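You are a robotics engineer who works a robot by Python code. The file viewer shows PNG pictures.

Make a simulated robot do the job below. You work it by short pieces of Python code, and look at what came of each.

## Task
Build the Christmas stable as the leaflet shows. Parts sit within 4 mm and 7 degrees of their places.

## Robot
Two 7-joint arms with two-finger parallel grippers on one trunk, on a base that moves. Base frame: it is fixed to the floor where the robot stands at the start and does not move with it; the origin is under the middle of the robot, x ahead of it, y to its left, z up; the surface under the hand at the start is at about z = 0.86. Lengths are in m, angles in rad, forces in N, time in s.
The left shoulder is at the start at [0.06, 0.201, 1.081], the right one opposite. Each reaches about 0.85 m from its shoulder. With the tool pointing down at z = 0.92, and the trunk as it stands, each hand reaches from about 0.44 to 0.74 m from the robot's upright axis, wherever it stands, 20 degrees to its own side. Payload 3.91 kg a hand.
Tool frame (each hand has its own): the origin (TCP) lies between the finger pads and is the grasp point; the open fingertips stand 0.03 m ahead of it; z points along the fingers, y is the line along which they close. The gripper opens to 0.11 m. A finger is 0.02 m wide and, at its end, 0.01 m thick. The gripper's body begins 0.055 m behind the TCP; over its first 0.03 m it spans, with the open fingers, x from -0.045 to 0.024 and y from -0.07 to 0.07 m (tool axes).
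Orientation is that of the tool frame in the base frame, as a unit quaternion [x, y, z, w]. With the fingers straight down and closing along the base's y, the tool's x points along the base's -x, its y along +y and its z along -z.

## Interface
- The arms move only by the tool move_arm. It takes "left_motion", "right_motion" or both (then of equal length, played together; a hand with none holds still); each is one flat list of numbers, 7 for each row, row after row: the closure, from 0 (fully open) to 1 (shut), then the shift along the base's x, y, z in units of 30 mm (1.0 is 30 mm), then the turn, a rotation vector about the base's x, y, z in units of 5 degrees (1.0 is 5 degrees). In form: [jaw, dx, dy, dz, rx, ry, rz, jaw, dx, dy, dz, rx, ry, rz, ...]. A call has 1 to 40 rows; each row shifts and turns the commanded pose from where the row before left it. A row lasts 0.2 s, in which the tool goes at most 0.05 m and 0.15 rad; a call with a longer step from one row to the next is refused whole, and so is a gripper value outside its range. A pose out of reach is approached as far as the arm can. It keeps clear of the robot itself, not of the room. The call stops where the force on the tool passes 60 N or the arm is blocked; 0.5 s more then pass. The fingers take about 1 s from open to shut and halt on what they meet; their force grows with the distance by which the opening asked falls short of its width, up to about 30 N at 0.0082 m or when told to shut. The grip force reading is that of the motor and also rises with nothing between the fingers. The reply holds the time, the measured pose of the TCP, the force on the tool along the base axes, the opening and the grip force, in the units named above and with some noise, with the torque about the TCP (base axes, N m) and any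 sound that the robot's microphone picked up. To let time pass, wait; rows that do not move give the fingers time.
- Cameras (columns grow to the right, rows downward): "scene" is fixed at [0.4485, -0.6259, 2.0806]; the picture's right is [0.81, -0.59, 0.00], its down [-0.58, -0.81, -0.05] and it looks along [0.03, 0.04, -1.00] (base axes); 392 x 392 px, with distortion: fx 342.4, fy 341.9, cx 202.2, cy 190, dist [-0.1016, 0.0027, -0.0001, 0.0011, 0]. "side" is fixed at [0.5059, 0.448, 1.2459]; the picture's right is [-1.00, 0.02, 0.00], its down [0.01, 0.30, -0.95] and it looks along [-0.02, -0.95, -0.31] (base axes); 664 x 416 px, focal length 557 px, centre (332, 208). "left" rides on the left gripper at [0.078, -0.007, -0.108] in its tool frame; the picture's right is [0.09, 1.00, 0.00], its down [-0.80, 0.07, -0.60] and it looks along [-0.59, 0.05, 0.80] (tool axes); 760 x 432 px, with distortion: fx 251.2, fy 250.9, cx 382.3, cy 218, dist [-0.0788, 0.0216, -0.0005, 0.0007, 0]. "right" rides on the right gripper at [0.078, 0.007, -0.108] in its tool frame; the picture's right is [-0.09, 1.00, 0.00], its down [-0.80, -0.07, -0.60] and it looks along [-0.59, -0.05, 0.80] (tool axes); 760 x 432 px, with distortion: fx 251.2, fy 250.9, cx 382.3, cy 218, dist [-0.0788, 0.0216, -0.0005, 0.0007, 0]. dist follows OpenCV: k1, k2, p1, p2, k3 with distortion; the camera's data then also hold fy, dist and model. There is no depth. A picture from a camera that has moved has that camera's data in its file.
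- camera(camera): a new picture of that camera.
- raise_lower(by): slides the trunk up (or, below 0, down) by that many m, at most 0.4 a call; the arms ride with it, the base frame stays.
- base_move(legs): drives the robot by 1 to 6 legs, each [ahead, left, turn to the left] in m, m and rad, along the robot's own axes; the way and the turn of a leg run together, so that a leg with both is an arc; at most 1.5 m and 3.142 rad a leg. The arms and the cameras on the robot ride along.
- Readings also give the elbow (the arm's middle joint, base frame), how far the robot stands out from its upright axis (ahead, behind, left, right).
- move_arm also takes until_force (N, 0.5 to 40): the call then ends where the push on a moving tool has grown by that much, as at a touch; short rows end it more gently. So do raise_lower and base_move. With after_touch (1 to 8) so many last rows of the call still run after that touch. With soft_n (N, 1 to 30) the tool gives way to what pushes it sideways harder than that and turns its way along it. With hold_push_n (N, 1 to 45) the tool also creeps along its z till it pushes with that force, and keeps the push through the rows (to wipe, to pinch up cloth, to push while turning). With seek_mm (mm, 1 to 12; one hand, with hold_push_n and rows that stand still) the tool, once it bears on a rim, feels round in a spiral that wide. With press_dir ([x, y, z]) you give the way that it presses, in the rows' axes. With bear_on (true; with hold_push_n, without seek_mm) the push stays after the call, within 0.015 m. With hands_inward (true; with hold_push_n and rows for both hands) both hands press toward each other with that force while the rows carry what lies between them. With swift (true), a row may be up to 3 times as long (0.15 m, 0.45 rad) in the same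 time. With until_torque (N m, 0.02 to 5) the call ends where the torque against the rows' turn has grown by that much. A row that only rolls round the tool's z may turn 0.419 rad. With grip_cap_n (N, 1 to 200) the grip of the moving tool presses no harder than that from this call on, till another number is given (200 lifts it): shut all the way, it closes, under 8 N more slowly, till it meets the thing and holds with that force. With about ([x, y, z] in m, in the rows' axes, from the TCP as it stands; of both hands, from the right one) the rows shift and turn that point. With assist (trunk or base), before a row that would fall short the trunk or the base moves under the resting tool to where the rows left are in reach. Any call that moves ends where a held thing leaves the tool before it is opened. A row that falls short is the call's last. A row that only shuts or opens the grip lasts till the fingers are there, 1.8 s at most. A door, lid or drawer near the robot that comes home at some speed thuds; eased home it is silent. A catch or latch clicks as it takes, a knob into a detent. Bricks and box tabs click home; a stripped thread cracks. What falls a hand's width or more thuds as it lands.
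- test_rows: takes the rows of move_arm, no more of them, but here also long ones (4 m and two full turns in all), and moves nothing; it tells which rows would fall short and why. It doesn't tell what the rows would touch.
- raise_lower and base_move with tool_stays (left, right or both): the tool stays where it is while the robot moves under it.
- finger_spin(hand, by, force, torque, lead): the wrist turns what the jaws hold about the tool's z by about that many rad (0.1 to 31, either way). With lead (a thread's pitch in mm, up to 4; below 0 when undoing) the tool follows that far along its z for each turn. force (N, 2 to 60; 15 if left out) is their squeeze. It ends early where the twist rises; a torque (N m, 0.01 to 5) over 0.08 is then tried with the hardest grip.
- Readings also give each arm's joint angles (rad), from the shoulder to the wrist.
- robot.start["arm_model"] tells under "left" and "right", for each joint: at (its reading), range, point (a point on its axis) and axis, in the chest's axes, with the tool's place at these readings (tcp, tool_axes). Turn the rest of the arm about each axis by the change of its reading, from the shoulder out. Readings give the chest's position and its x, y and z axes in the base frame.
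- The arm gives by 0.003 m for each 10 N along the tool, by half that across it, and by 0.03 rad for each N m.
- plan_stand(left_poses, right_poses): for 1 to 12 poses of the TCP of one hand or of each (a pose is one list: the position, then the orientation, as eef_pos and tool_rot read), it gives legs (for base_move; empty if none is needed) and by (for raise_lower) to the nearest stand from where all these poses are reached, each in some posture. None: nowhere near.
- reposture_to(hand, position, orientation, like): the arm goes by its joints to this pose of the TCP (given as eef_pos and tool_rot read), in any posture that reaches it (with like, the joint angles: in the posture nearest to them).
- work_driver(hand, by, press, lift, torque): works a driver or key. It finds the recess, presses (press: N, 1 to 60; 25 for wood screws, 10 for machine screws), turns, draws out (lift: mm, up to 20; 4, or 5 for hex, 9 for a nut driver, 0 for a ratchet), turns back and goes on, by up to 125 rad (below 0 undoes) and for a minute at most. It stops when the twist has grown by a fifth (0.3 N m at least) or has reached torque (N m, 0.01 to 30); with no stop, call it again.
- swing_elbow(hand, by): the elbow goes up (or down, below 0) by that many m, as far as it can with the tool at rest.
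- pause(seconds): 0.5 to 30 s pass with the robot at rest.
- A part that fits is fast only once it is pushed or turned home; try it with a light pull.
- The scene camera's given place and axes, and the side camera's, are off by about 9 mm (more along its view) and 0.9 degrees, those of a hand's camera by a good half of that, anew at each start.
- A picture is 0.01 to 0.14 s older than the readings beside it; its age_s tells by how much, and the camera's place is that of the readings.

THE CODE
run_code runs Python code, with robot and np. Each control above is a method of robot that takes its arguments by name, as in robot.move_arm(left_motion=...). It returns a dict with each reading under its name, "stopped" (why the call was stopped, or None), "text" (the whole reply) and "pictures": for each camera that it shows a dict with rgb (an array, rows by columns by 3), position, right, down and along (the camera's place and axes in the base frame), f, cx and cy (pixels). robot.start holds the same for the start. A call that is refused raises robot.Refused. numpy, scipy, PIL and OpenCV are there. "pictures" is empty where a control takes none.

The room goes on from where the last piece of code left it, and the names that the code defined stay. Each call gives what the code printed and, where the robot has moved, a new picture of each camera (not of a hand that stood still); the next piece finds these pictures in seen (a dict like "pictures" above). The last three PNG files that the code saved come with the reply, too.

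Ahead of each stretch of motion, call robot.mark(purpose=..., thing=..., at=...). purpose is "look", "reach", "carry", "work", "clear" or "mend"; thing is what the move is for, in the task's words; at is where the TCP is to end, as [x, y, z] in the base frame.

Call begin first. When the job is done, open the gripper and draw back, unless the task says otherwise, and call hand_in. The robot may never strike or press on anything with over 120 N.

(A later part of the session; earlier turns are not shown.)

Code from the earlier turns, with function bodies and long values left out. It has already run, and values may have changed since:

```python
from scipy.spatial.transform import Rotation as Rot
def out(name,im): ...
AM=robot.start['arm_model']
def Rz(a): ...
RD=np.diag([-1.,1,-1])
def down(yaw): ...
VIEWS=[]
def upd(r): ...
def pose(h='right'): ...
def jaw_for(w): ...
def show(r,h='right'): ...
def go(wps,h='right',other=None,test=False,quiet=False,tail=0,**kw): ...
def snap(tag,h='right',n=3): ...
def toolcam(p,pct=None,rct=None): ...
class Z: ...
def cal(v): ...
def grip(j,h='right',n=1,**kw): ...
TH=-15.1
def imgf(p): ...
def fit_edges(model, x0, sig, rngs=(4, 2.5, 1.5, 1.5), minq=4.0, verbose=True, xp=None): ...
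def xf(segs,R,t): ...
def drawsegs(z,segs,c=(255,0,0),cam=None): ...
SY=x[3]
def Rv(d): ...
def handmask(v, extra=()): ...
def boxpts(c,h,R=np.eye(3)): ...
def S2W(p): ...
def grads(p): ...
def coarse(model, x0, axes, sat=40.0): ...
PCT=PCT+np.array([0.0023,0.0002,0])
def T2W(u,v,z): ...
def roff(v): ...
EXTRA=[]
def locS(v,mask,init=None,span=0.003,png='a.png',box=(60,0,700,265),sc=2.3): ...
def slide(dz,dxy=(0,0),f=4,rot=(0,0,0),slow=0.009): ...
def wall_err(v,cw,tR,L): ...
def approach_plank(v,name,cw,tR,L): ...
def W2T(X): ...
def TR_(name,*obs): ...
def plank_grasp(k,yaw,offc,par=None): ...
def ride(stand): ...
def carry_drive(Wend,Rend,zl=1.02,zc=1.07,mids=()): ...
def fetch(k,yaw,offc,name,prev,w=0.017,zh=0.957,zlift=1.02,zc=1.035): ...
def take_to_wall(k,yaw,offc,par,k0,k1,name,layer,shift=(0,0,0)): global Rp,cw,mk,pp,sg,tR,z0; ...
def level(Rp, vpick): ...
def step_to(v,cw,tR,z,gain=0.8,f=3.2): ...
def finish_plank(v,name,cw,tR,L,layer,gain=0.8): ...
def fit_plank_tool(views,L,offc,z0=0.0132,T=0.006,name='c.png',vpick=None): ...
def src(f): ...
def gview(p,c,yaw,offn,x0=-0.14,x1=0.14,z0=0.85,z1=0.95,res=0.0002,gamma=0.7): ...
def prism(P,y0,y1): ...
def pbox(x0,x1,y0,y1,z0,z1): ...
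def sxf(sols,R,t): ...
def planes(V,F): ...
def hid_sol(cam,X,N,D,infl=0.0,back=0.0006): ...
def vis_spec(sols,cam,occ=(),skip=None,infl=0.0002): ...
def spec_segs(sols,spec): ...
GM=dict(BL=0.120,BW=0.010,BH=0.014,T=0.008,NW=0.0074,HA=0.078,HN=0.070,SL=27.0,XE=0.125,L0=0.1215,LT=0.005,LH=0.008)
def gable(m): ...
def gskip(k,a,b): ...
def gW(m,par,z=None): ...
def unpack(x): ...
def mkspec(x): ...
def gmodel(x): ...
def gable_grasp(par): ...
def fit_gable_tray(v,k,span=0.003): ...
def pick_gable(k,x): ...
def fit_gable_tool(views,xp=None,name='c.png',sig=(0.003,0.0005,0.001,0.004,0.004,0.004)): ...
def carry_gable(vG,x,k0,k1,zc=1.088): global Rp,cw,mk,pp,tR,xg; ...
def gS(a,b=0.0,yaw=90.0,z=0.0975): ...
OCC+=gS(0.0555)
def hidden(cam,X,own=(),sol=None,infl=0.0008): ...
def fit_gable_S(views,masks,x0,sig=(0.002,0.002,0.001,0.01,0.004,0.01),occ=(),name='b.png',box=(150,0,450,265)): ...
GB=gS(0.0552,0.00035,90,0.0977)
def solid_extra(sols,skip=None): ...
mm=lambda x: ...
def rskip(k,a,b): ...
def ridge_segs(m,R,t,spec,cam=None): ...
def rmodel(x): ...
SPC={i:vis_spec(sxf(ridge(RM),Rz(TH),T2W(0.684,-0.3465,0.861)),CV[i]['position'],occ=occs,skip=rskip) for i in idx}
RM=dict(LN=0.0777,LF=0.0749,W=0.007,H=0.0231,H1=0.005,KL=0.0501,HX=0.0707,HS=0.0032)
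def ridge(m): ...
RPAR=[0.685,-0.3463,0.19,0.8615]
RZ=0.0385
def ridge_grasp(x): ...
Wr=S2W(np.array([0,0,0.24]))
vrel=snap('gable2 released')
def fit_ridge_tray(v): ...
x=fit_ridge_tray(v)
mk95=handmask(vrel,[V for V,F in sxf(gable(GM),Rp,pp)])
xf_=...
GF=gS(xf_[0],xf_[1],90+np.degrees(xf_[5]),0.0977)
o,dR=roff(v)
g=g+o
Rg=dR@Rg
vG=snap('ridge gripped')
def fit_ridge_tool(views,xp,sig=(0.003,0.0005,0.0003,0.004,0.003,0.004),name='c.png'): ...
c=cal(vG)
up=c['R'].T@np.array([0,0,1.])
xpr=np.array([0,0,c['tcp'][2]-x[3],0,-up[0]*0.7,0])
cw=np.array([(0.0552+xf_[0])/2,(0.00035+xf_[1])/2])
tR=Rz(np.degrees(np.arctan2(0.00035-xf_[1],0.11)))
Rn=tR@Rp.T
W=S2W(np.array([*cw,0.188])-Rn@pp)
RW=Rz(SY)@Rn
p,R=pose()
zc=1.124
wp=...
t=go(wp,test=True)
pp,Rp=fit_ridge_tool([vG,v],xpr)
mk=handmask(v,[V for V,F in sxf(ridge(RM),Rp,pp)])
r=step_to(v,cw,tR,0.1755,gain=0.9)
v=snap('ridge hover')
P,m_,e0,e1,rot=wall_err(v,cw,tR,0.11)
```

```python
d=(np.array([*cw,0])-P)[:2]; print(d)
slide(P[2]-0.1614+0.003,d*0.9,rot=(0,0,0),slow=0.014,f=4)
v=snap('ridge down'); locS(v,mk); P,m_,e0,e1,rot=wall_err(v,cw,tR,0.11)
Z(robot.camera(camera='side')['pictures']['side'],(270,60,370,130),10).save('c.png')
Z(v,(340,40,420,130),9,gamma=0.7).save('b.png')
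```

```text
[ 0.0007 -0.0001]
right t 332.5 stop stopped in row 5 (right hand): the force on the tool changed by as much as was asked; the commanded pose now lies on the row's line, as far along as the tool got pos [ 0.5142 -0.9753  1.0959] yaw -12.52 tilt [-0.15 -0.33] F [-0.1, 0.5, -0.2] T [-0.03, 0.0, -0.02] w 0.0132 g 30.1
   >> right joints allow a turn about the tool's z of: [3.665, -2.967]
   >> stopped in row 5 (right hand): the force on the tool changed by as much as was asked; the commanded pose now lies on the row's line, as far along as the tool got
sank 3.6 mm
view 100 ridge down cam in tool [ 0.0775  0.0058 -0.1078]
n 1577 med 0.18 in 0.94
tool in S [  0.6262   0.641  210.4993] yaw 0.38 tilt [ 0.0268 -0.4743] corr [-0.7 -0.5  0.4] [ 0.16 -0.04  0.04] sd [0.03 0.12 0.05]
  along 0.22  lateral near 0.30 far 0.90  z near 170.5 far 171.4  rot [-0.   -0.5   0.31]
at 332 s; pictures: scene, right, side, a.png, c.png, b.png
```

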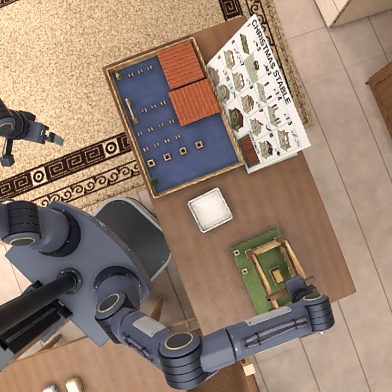

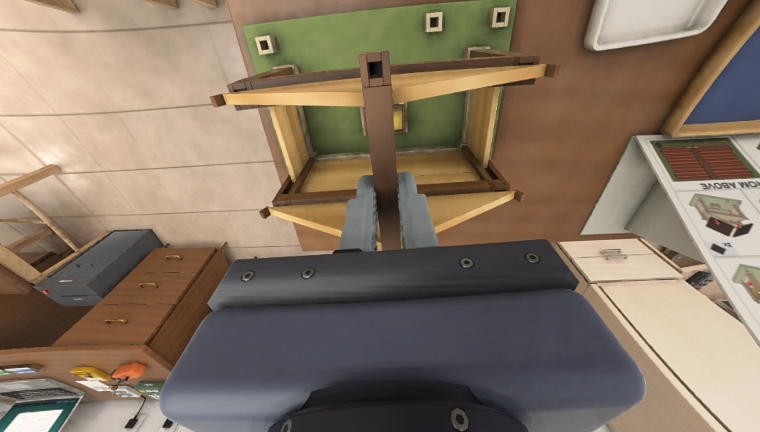

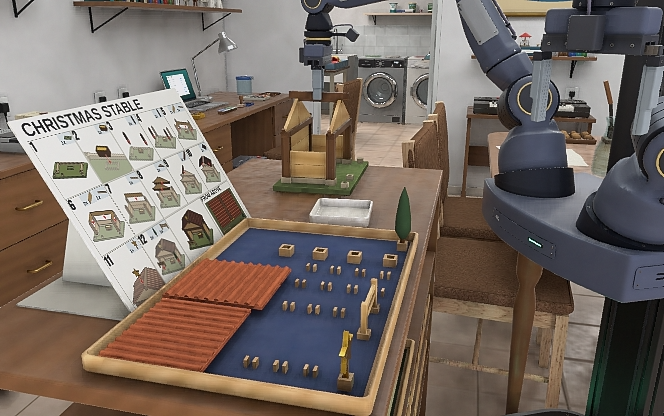

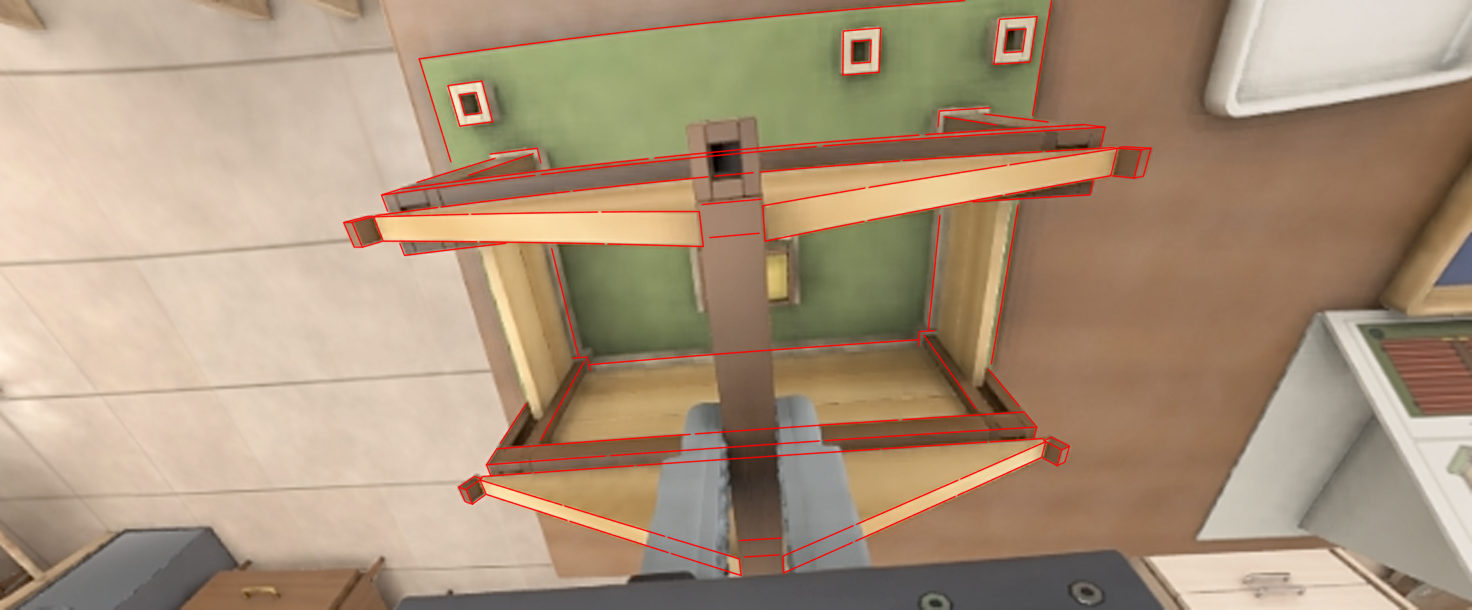

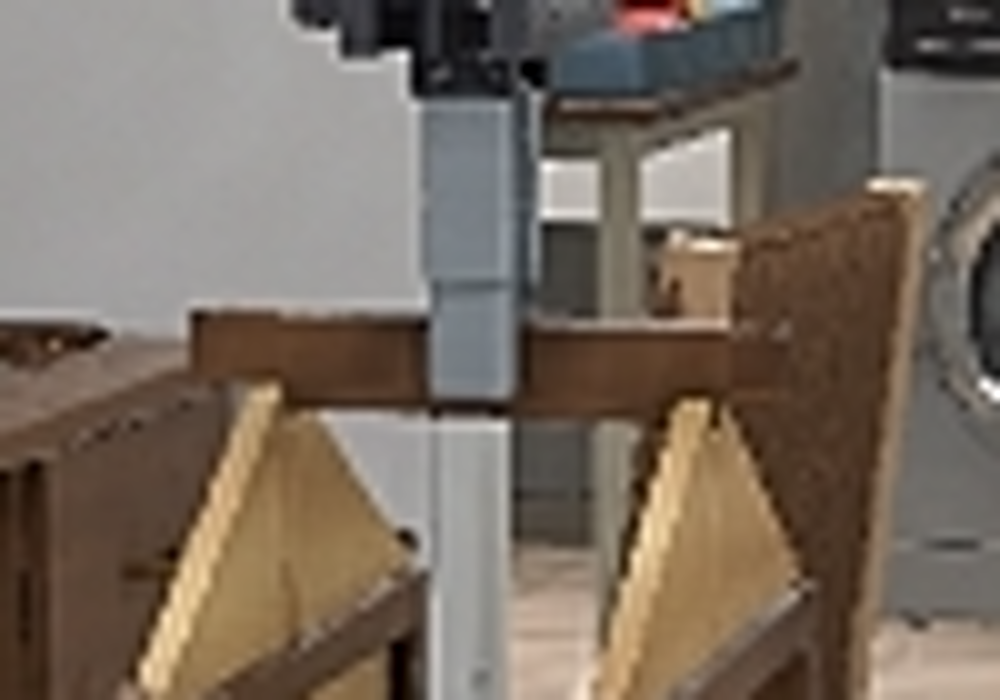

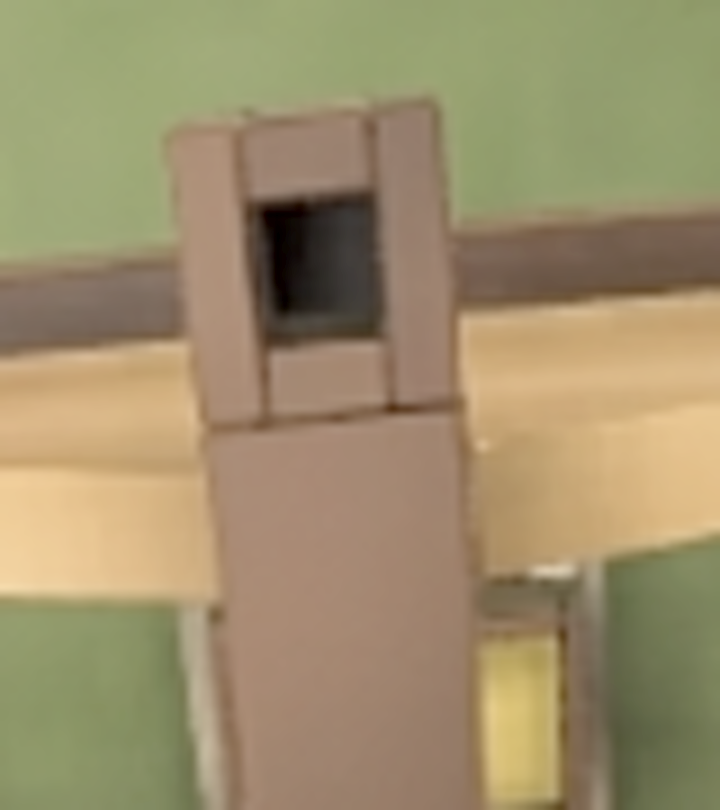

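```python
d=Rz(SY)@np.array([-0.0001,-0.0007,0]); j=1.0
rows=[[j,d[0]/0.03,d[1]/0.03,0.0003/0.03,0,0,0],[j,0,0,0,0,0,0]]+[[j,0,0,-0.0015/0.03,0,0,0]]*8
p,R=pose()
r=upd(robot.move_arm(right_motion=[float(a) for b in rows for a in b],until_force=4)); show(r); print((p-pose()[0])*1000)
v=snap('ridge down2'); locS(v,mk); P,m_,e0,e1,rot=wall_err(v,cw,tR,0.11)
Z(robot.camera(camera='side')['pictures']['side'],(270,60,370,130),10).save('c.png')
```

```text
right t 335.2 stop stopped in row 10 (right hand): the force on the tool changed by as much as was asked; the commanded pose now lies on the row's line, as far along as the tool got pos [ 0.5137 -0.9768  1.0862] yaw -12.86 tilt [0.01 0.11] F [-0.2, -0.3, 0.5] T [0.0, 0.07, 0.0] w 0.0132 g 29.9
   >> right joints allow a turn about the tool's z of: [3.665, -2.967]
   >> stopped in row 10 (right hand): the force on the tool changed by as much as was asked; the commanded pose now lies on the row's line, as far along as the tool got
[0.5 1.5 9.7]
view 101 ridge down2 cam in tool [ 0.0768  0.0064 -0.1086]
n 1617 med 0.18 in 0.94
tool in S [  0.4747  -0.1794 201.2464] yaw 0.06 tilt [0.1981 0.0842] corr [-1.  -0.1  0.4] [ 0.24 -0.05  0.05] sd [0.03 0.12 0.05]
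  along -0.31  lateral near -0.09 far -0.10  z near 161.7 far 161.6  rot [ 0.17  0.06 -0.01]
at 335 s; pictures: scene, right, side, a.png, c.png
```

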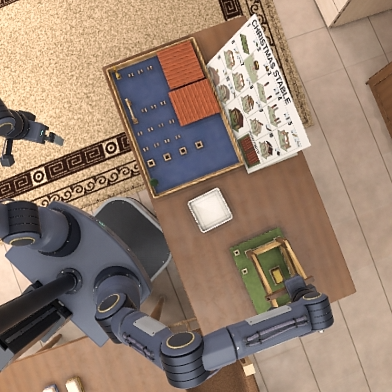

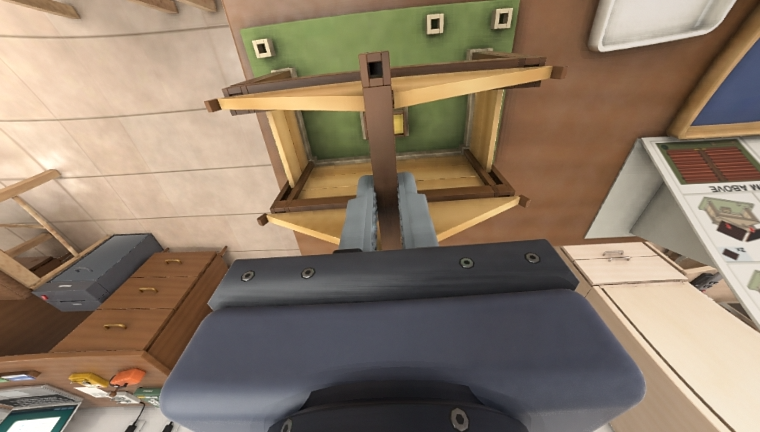

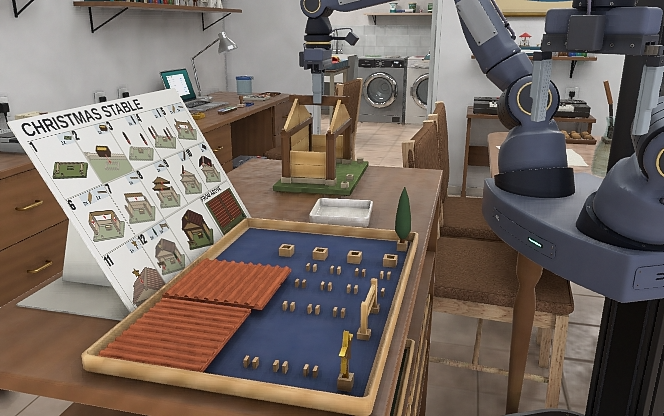

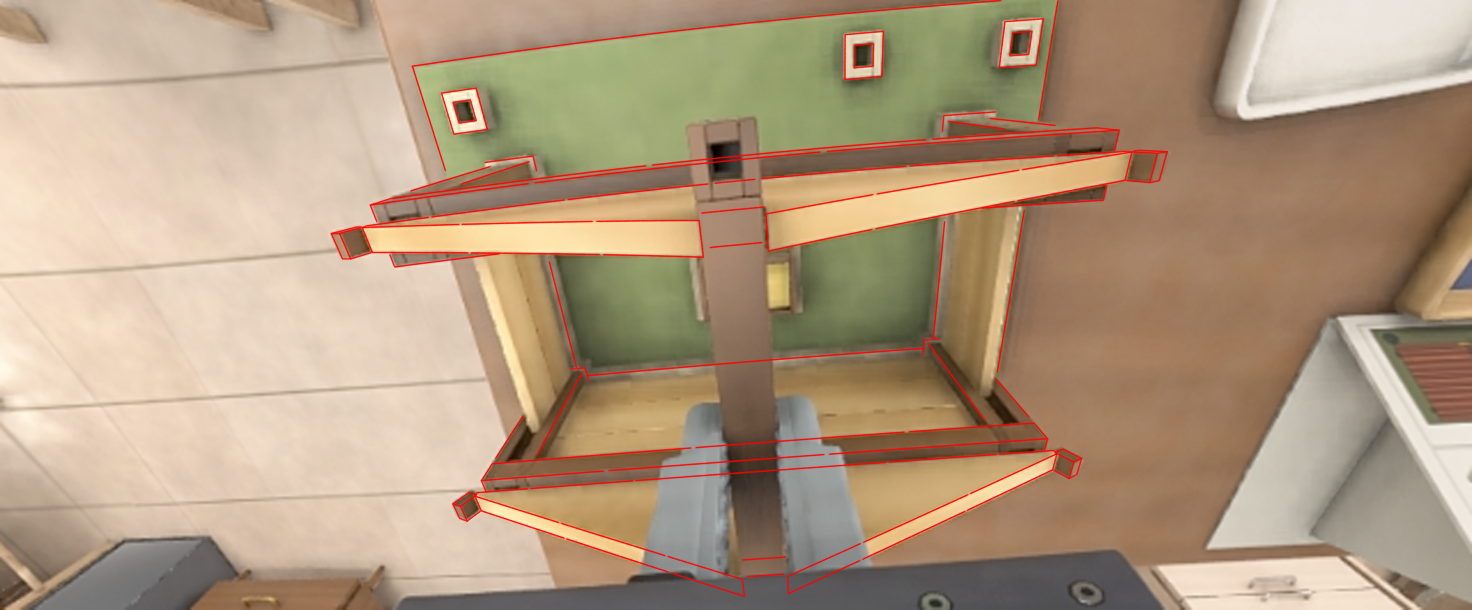

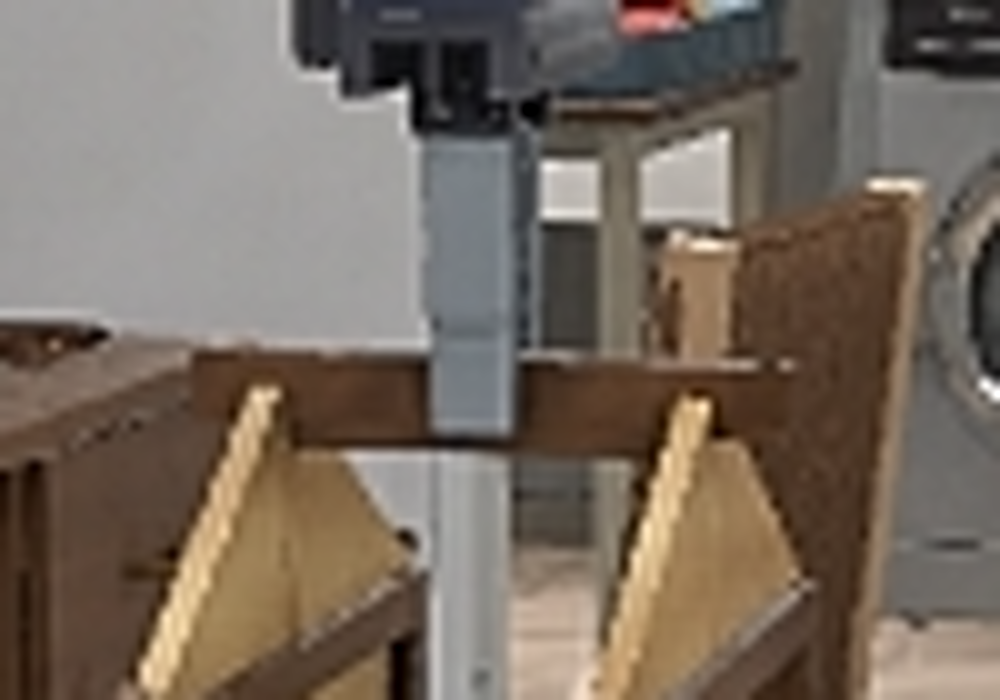

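```python
Z(VIEWS[97],(540,60,760,270),6,gamma=0.5).save('a.png')
Z(VIEWS[91],(520,160,760,290),6,gamma=0.5).save('b.png')
Z(VIEWS[96],(520,50,720,250),6,gamma=0.5).save('c.png')
print({k:np.round(np.array(a),3) for k,a in AM['right'].items()})
```

```text
Traceback (most recent call last):
  File "code108", line 4, in <module>
    print({k:np.round(np.array(a),3) for k,a in AM['right'].items()})
             ~~~~~~~~^^^^^^^^^^^^^^^
numpy._core._exceptions._UFuncOutputCastingError: Cannot cast ufunc 'multiply' output from dtype('float64') to dtype('bool') with casting rule 'same_kind'
at 335 s; pictures: a.png, b.png, c.png
```

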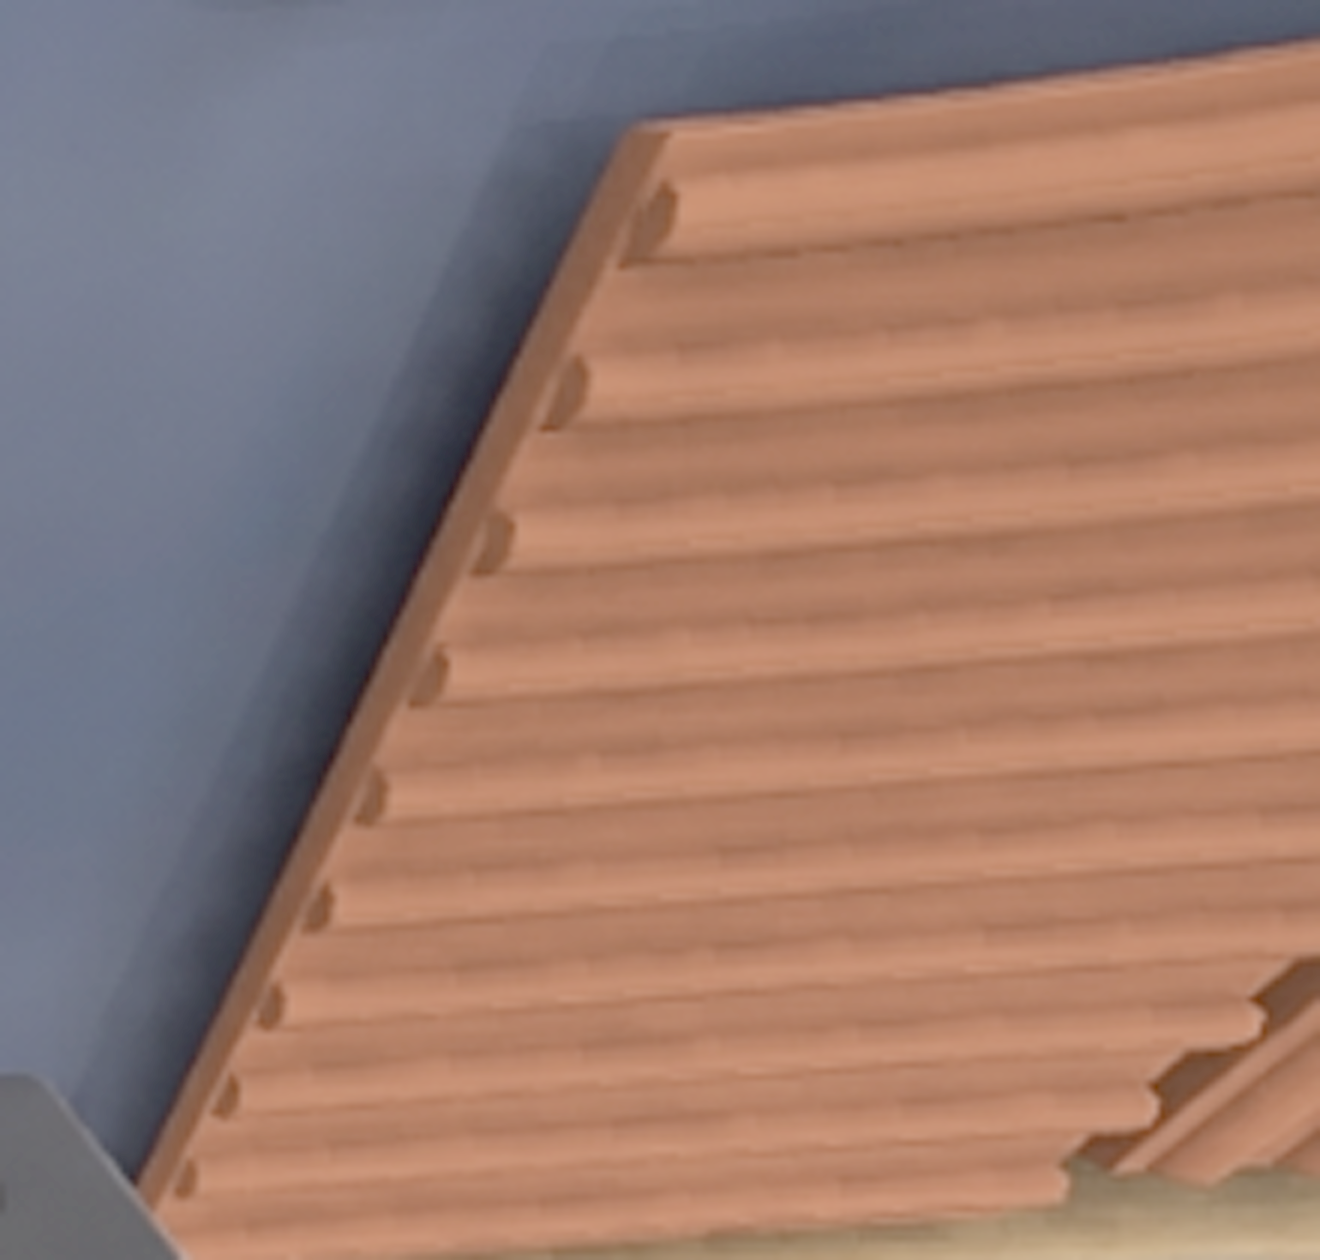

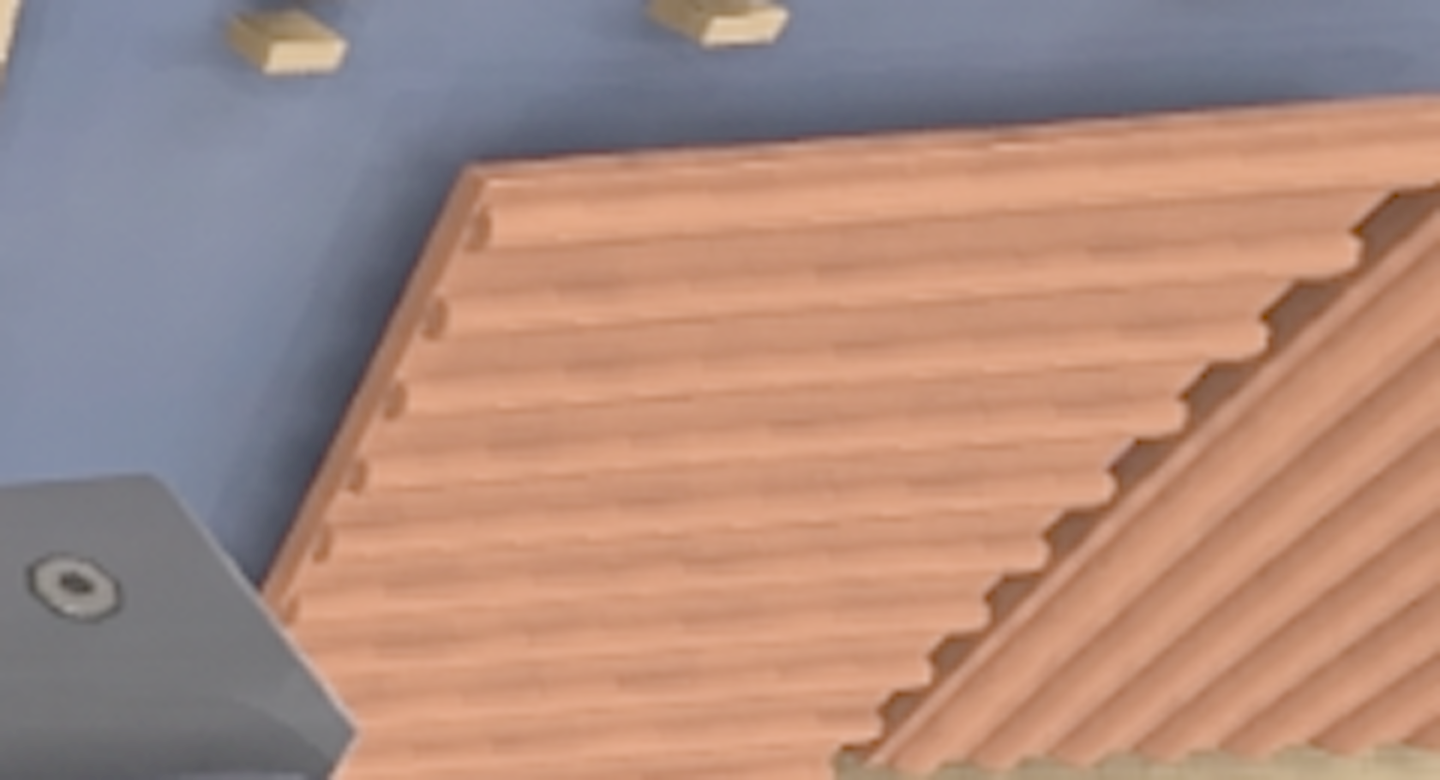

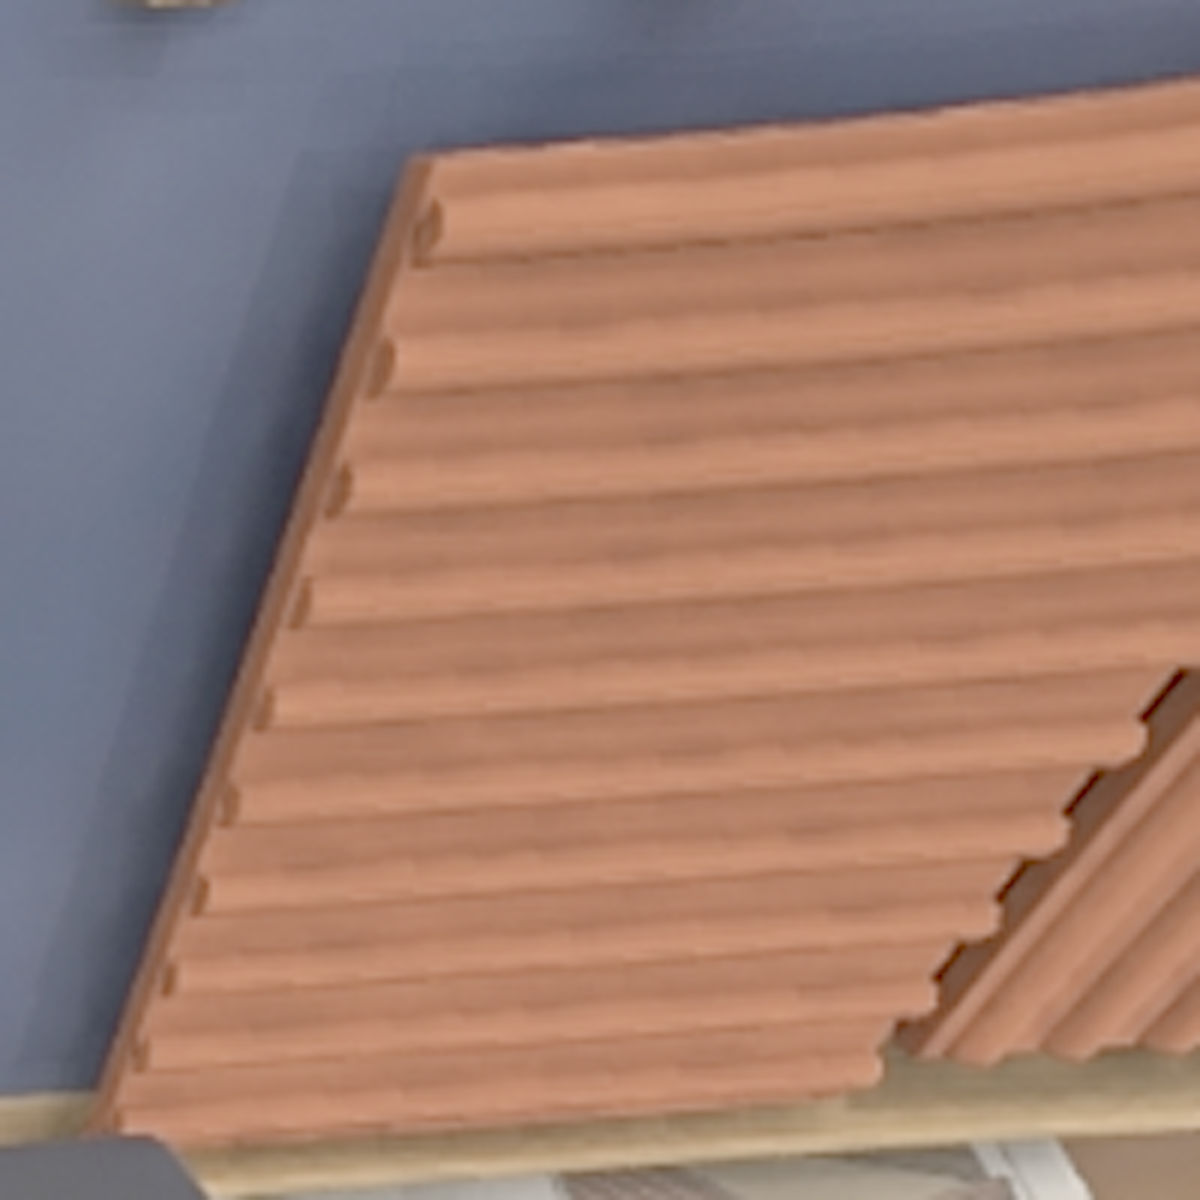

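```python
PM_=dict(A=0.074,B=0.0645,T=0.005)   # half length across ribs, half length along ribs, thickness
def panel(m): return [pbox(-m['A'],m['A'],-m['B'],m['B'],0,m['T'])]
PP={2:[0.702,-0.1385,0.0,0.8685,0,0],1:[0.704,0.006,90.0,0.8685,0,0]}
def pW(m,q): return sxf(panel(m),Rz(TH+q[2])@Rv([q[4],q[5],0]),T2W(q[0],q[1],q[3]))
idx=[2,12,14,18,19,33,41,47,48,54,61,70,71,77,78,84,85,90,91,96,97]
CV={i:cal(VIEWS[i]) for i in idx}
for c in CV.values(): imgf(c); grads(c)
MK={i:handmask(VIEWS[i],[boxpts([0,0,0.04],[0.011,0.011,0.065])] if i in (14,19) else []) for i in idx}
def pm(x):
    m=dict(A=x[0],B=x[1],T=x[2]); so=pW(m,x[3:9])+pW(m,x[9:15]); o=x[15:].reshape(-1,3)
    return [(CV[i],xf(spec_segs(so,SPC[i]),np.eye(3),o[j]),MK[i]) for j,i in enumerate(idx)]
x=np.r_[0.074,0.0645,0.005,PP[1],PP[2],np.zeros(3*len(idx))]
def pspec(x):
    m=dict(A=x[0],B=x[1],T=x[2]); so=pW(m,x[3:9])+pW(m,x[9:15])
    ribs=pW(dict(A=m['A']-0.004,B=m['B']-0.001,T=0.008),x[3:9])+pW(dict(A=m['A']-0.004,B=m['B']-0.001,T=0.008),x[9:15])
    o={}
    for i in idx:
        cam=CV[i]['position']; sp=vis_spec(so,cam); keep=[]
        for s,sg in zip(sp,spec_segs(so,sp)):
            mid=((sg[0]+sg[1])/2)[None]
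            if not any(hid_sol(cam,mid,*planes(*rb),0,0.0005)[0] for rb in ribs): keep.append(s)
        o[i]=keep
    return o
SPC=pspec(x)
for i,nm in ((77,'a'),(85,'b')):
    c,sg,_=pm(x)[idx.index(i)]
    drawsegs(Z(c,(60,0,360,270) if i==77 else (430,150,760,320),4.5,gamma=0.6),sg).save(nm+'.png')
Z(VIEWS[19],(620,160,760,330),8,gamma=0.55).save('c.png')
```

```text
at 335 s; pictures: a.png, b.png, c.png
```

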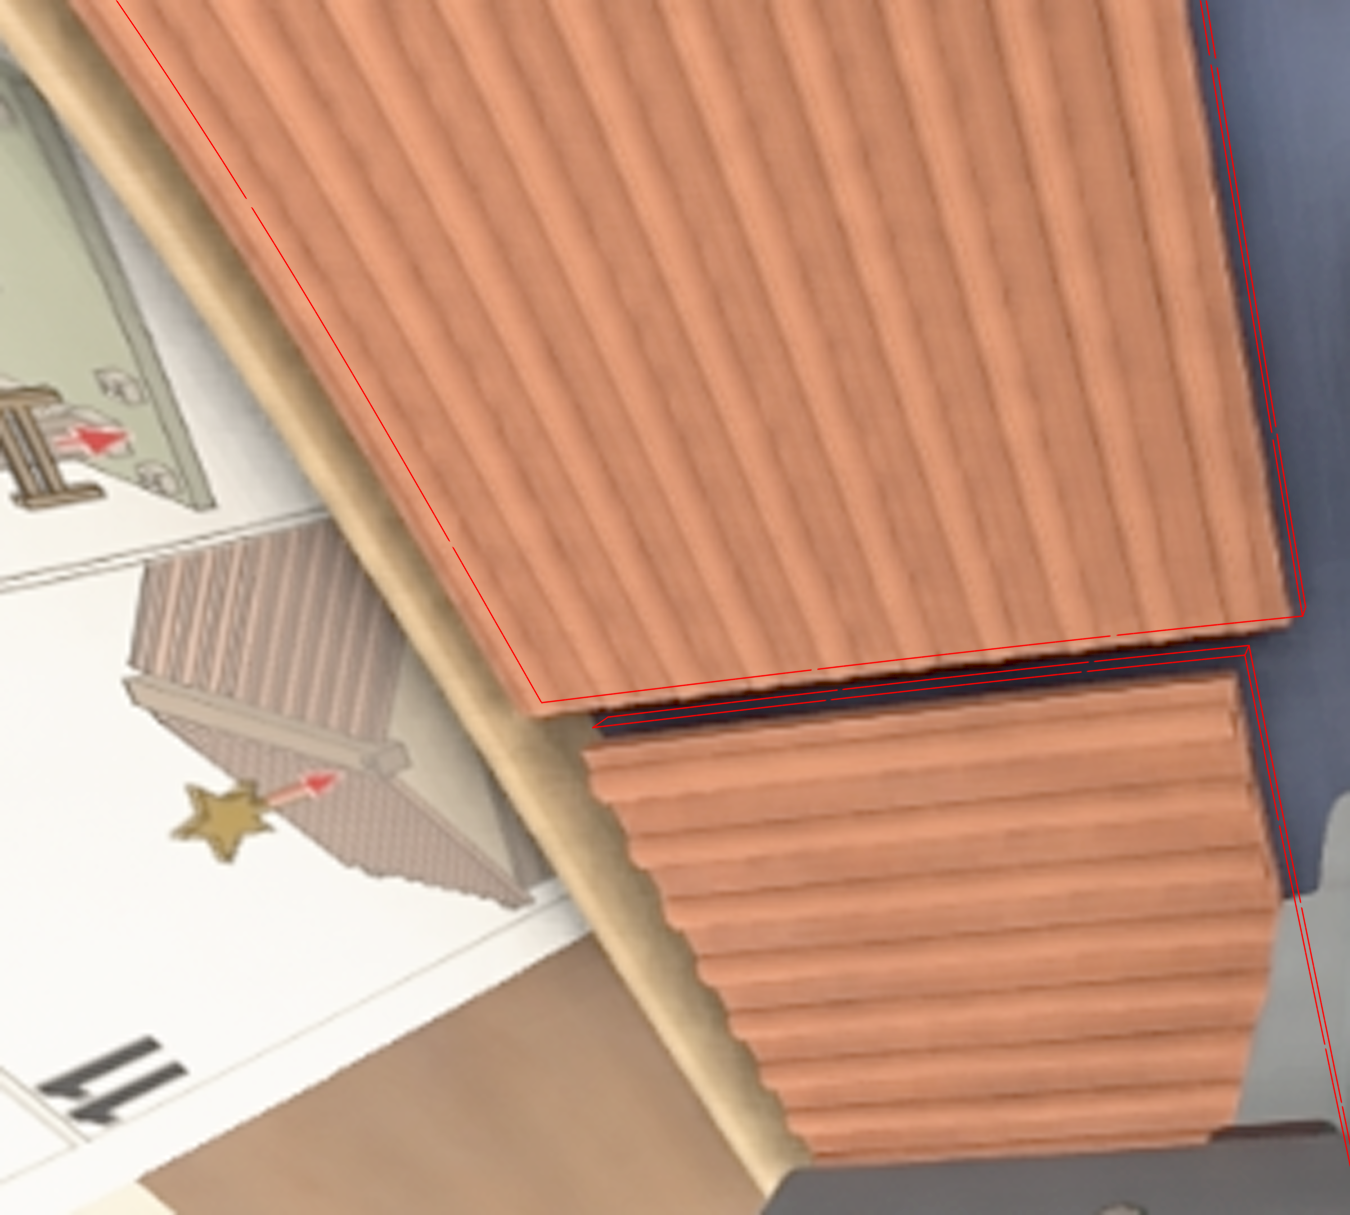

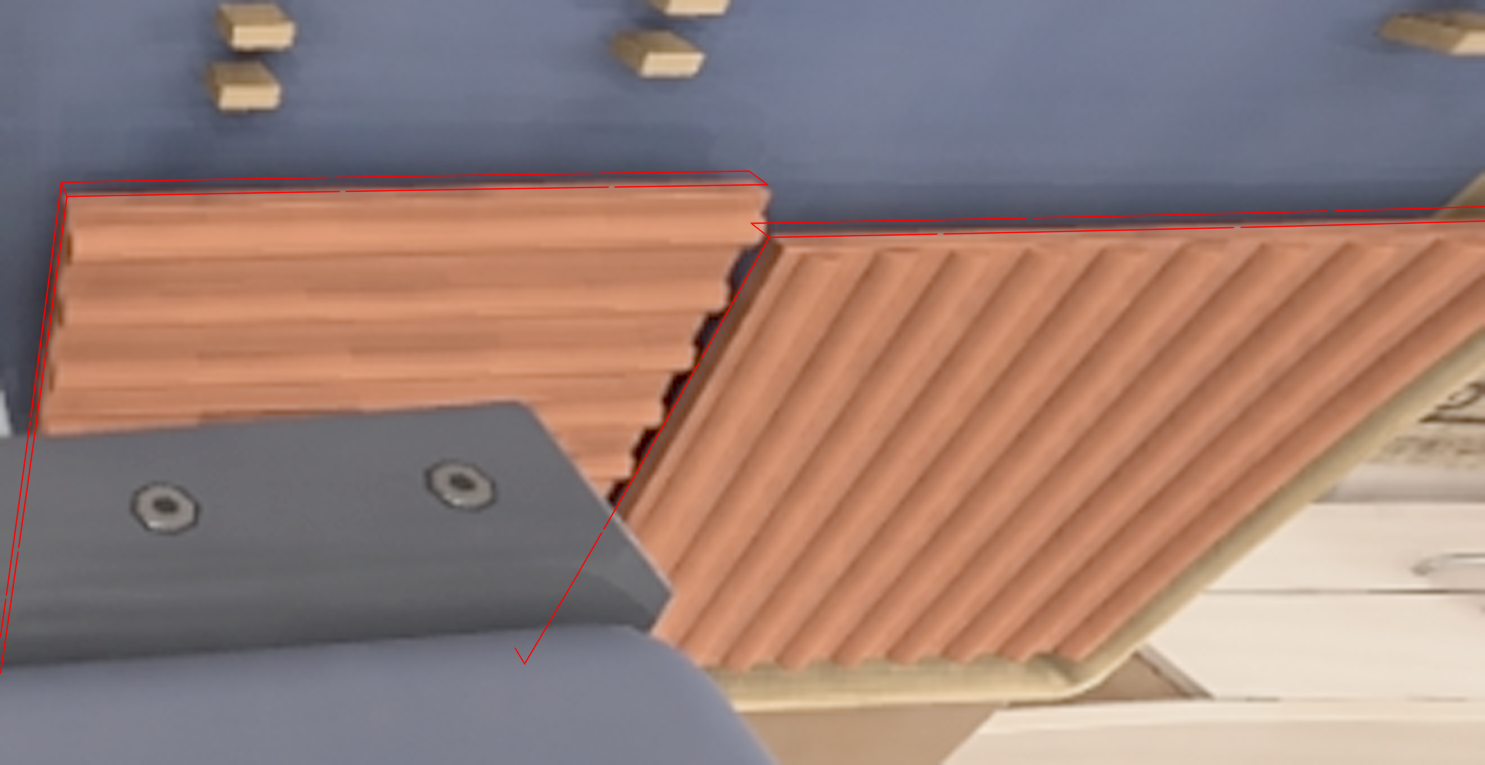

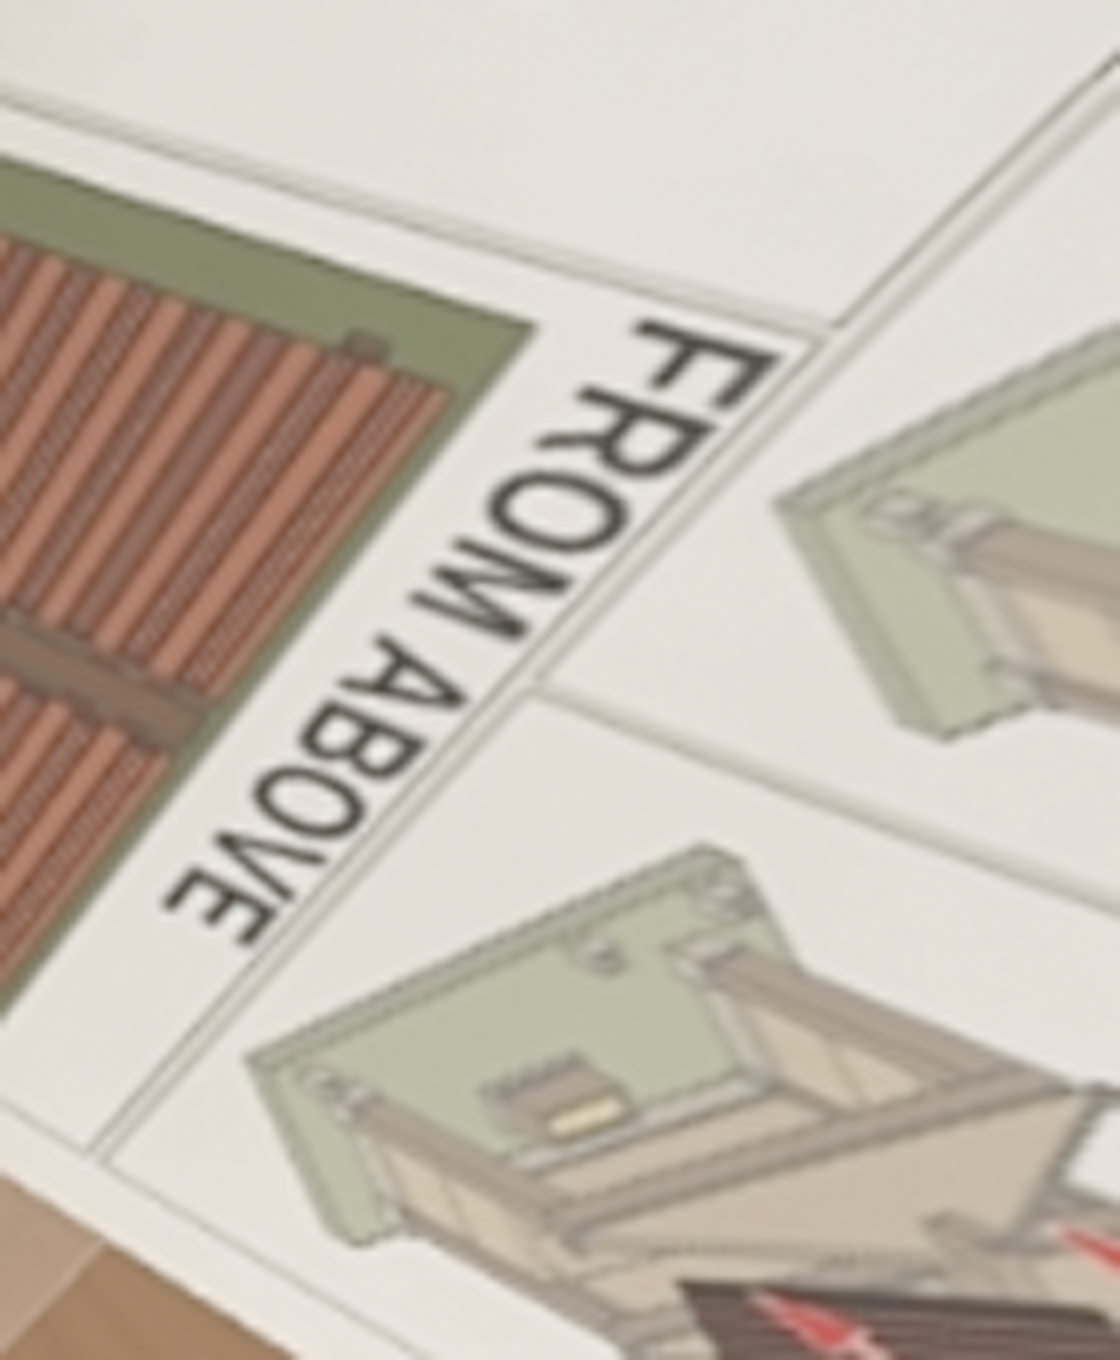

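```python
x=np.r_[0.075,0.0645,0.005,0.7055,0.010,90,0.8685,0,0,0.7055,-0.138,0,0.8685,0,0,np.zeros(3*len(idx))]
SPC=pspec(x); g=np.arange(-0.002,0.0021,0.001)
x=coarse(pm,x,[(3,g),(4,g)]); x=coarse(pm,x,[(9,g),(10,g)]); print(x[:15])
sig=np.r_[0.002,0.002,0.001,[0.003,0.003,1,0.003,0.01,0.01]*2,[0.0008]*(3*len(idx))]
SPC=pspec(x)
x,sd=fit_edges(pm,x,sig,rngs=(3,2,1.5,1.2),minq=4)
print(x[:3]*1000,x[3:9],x[9:15],np.round(sd[:15]*1000,2)); print(np.round(x[15:].reshape(-1,3)*1000,1))
xpn=x
for i,nm in ((77,'a'),(97,'b'),(48,'c')):
    c,sg,_=pm(x)[idx.index(i)]
    drawsegs(Z(c,{77:(60,0,360,270),97:(520,40,760,280),48:(380,0,700,270)}[i],4.5,gamma=0.6),sg).save(nm+'.png')
```

```text
[ 0.075   0.0645  0.005   0.7055  0.01   90.      0.8685  0.      0.      0.7045 -0.138   0.      0.8685  0.      0.    ]
n 7230 med 0.14 in 0.93
[74.9532 64.7339  4.4493] [ 0.7067  0.0102 90.0266  0.869   0.0006  0.0025] [ 0.7051 -0.1375  0.1503  0.8689 -0.0024 -0.0008] [ 0.1   0.09  0.03  0.25  0.31 16.32  0.31  0.6   0.94  0.25  0.19 16.2   0.31  0.64  0.67]
[[ 1.  -2.4 -0.2]
 [-1.3 -0.3 -0.1]
 [-0.6 -0.  -0.1]
 [-1.5  0.6  1.1]
 [-1.2  0.   0.8]
 [ 0.9 -1.1  0. ]
 [ 0.1  0.3 -0.4]
 [-0.3  0.4  1.7]
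 [-0.5  0.4 -0.5]
 [ 1.4  0.6  0.1]
 [ 2.7 -1.3 -1.9]
 [ 1.7  0.2 -1. ]
 [-0.3  1.3 -0.9]
 [ 0.4  0.1  1.9]
 [ 0.6  1.3 -0.7]
 [-0.1 -0.8  0.2]
 [ 0.2  1.1 -0.2]
 [-1.8  0.  -0.7]
 [-0.5 -0.1  0.4]
 [-0.4 -0.2  0.3]
 [-0.4 -0.   0.1]]
at 335 s; pictures: a.png, b.png, c.png
```

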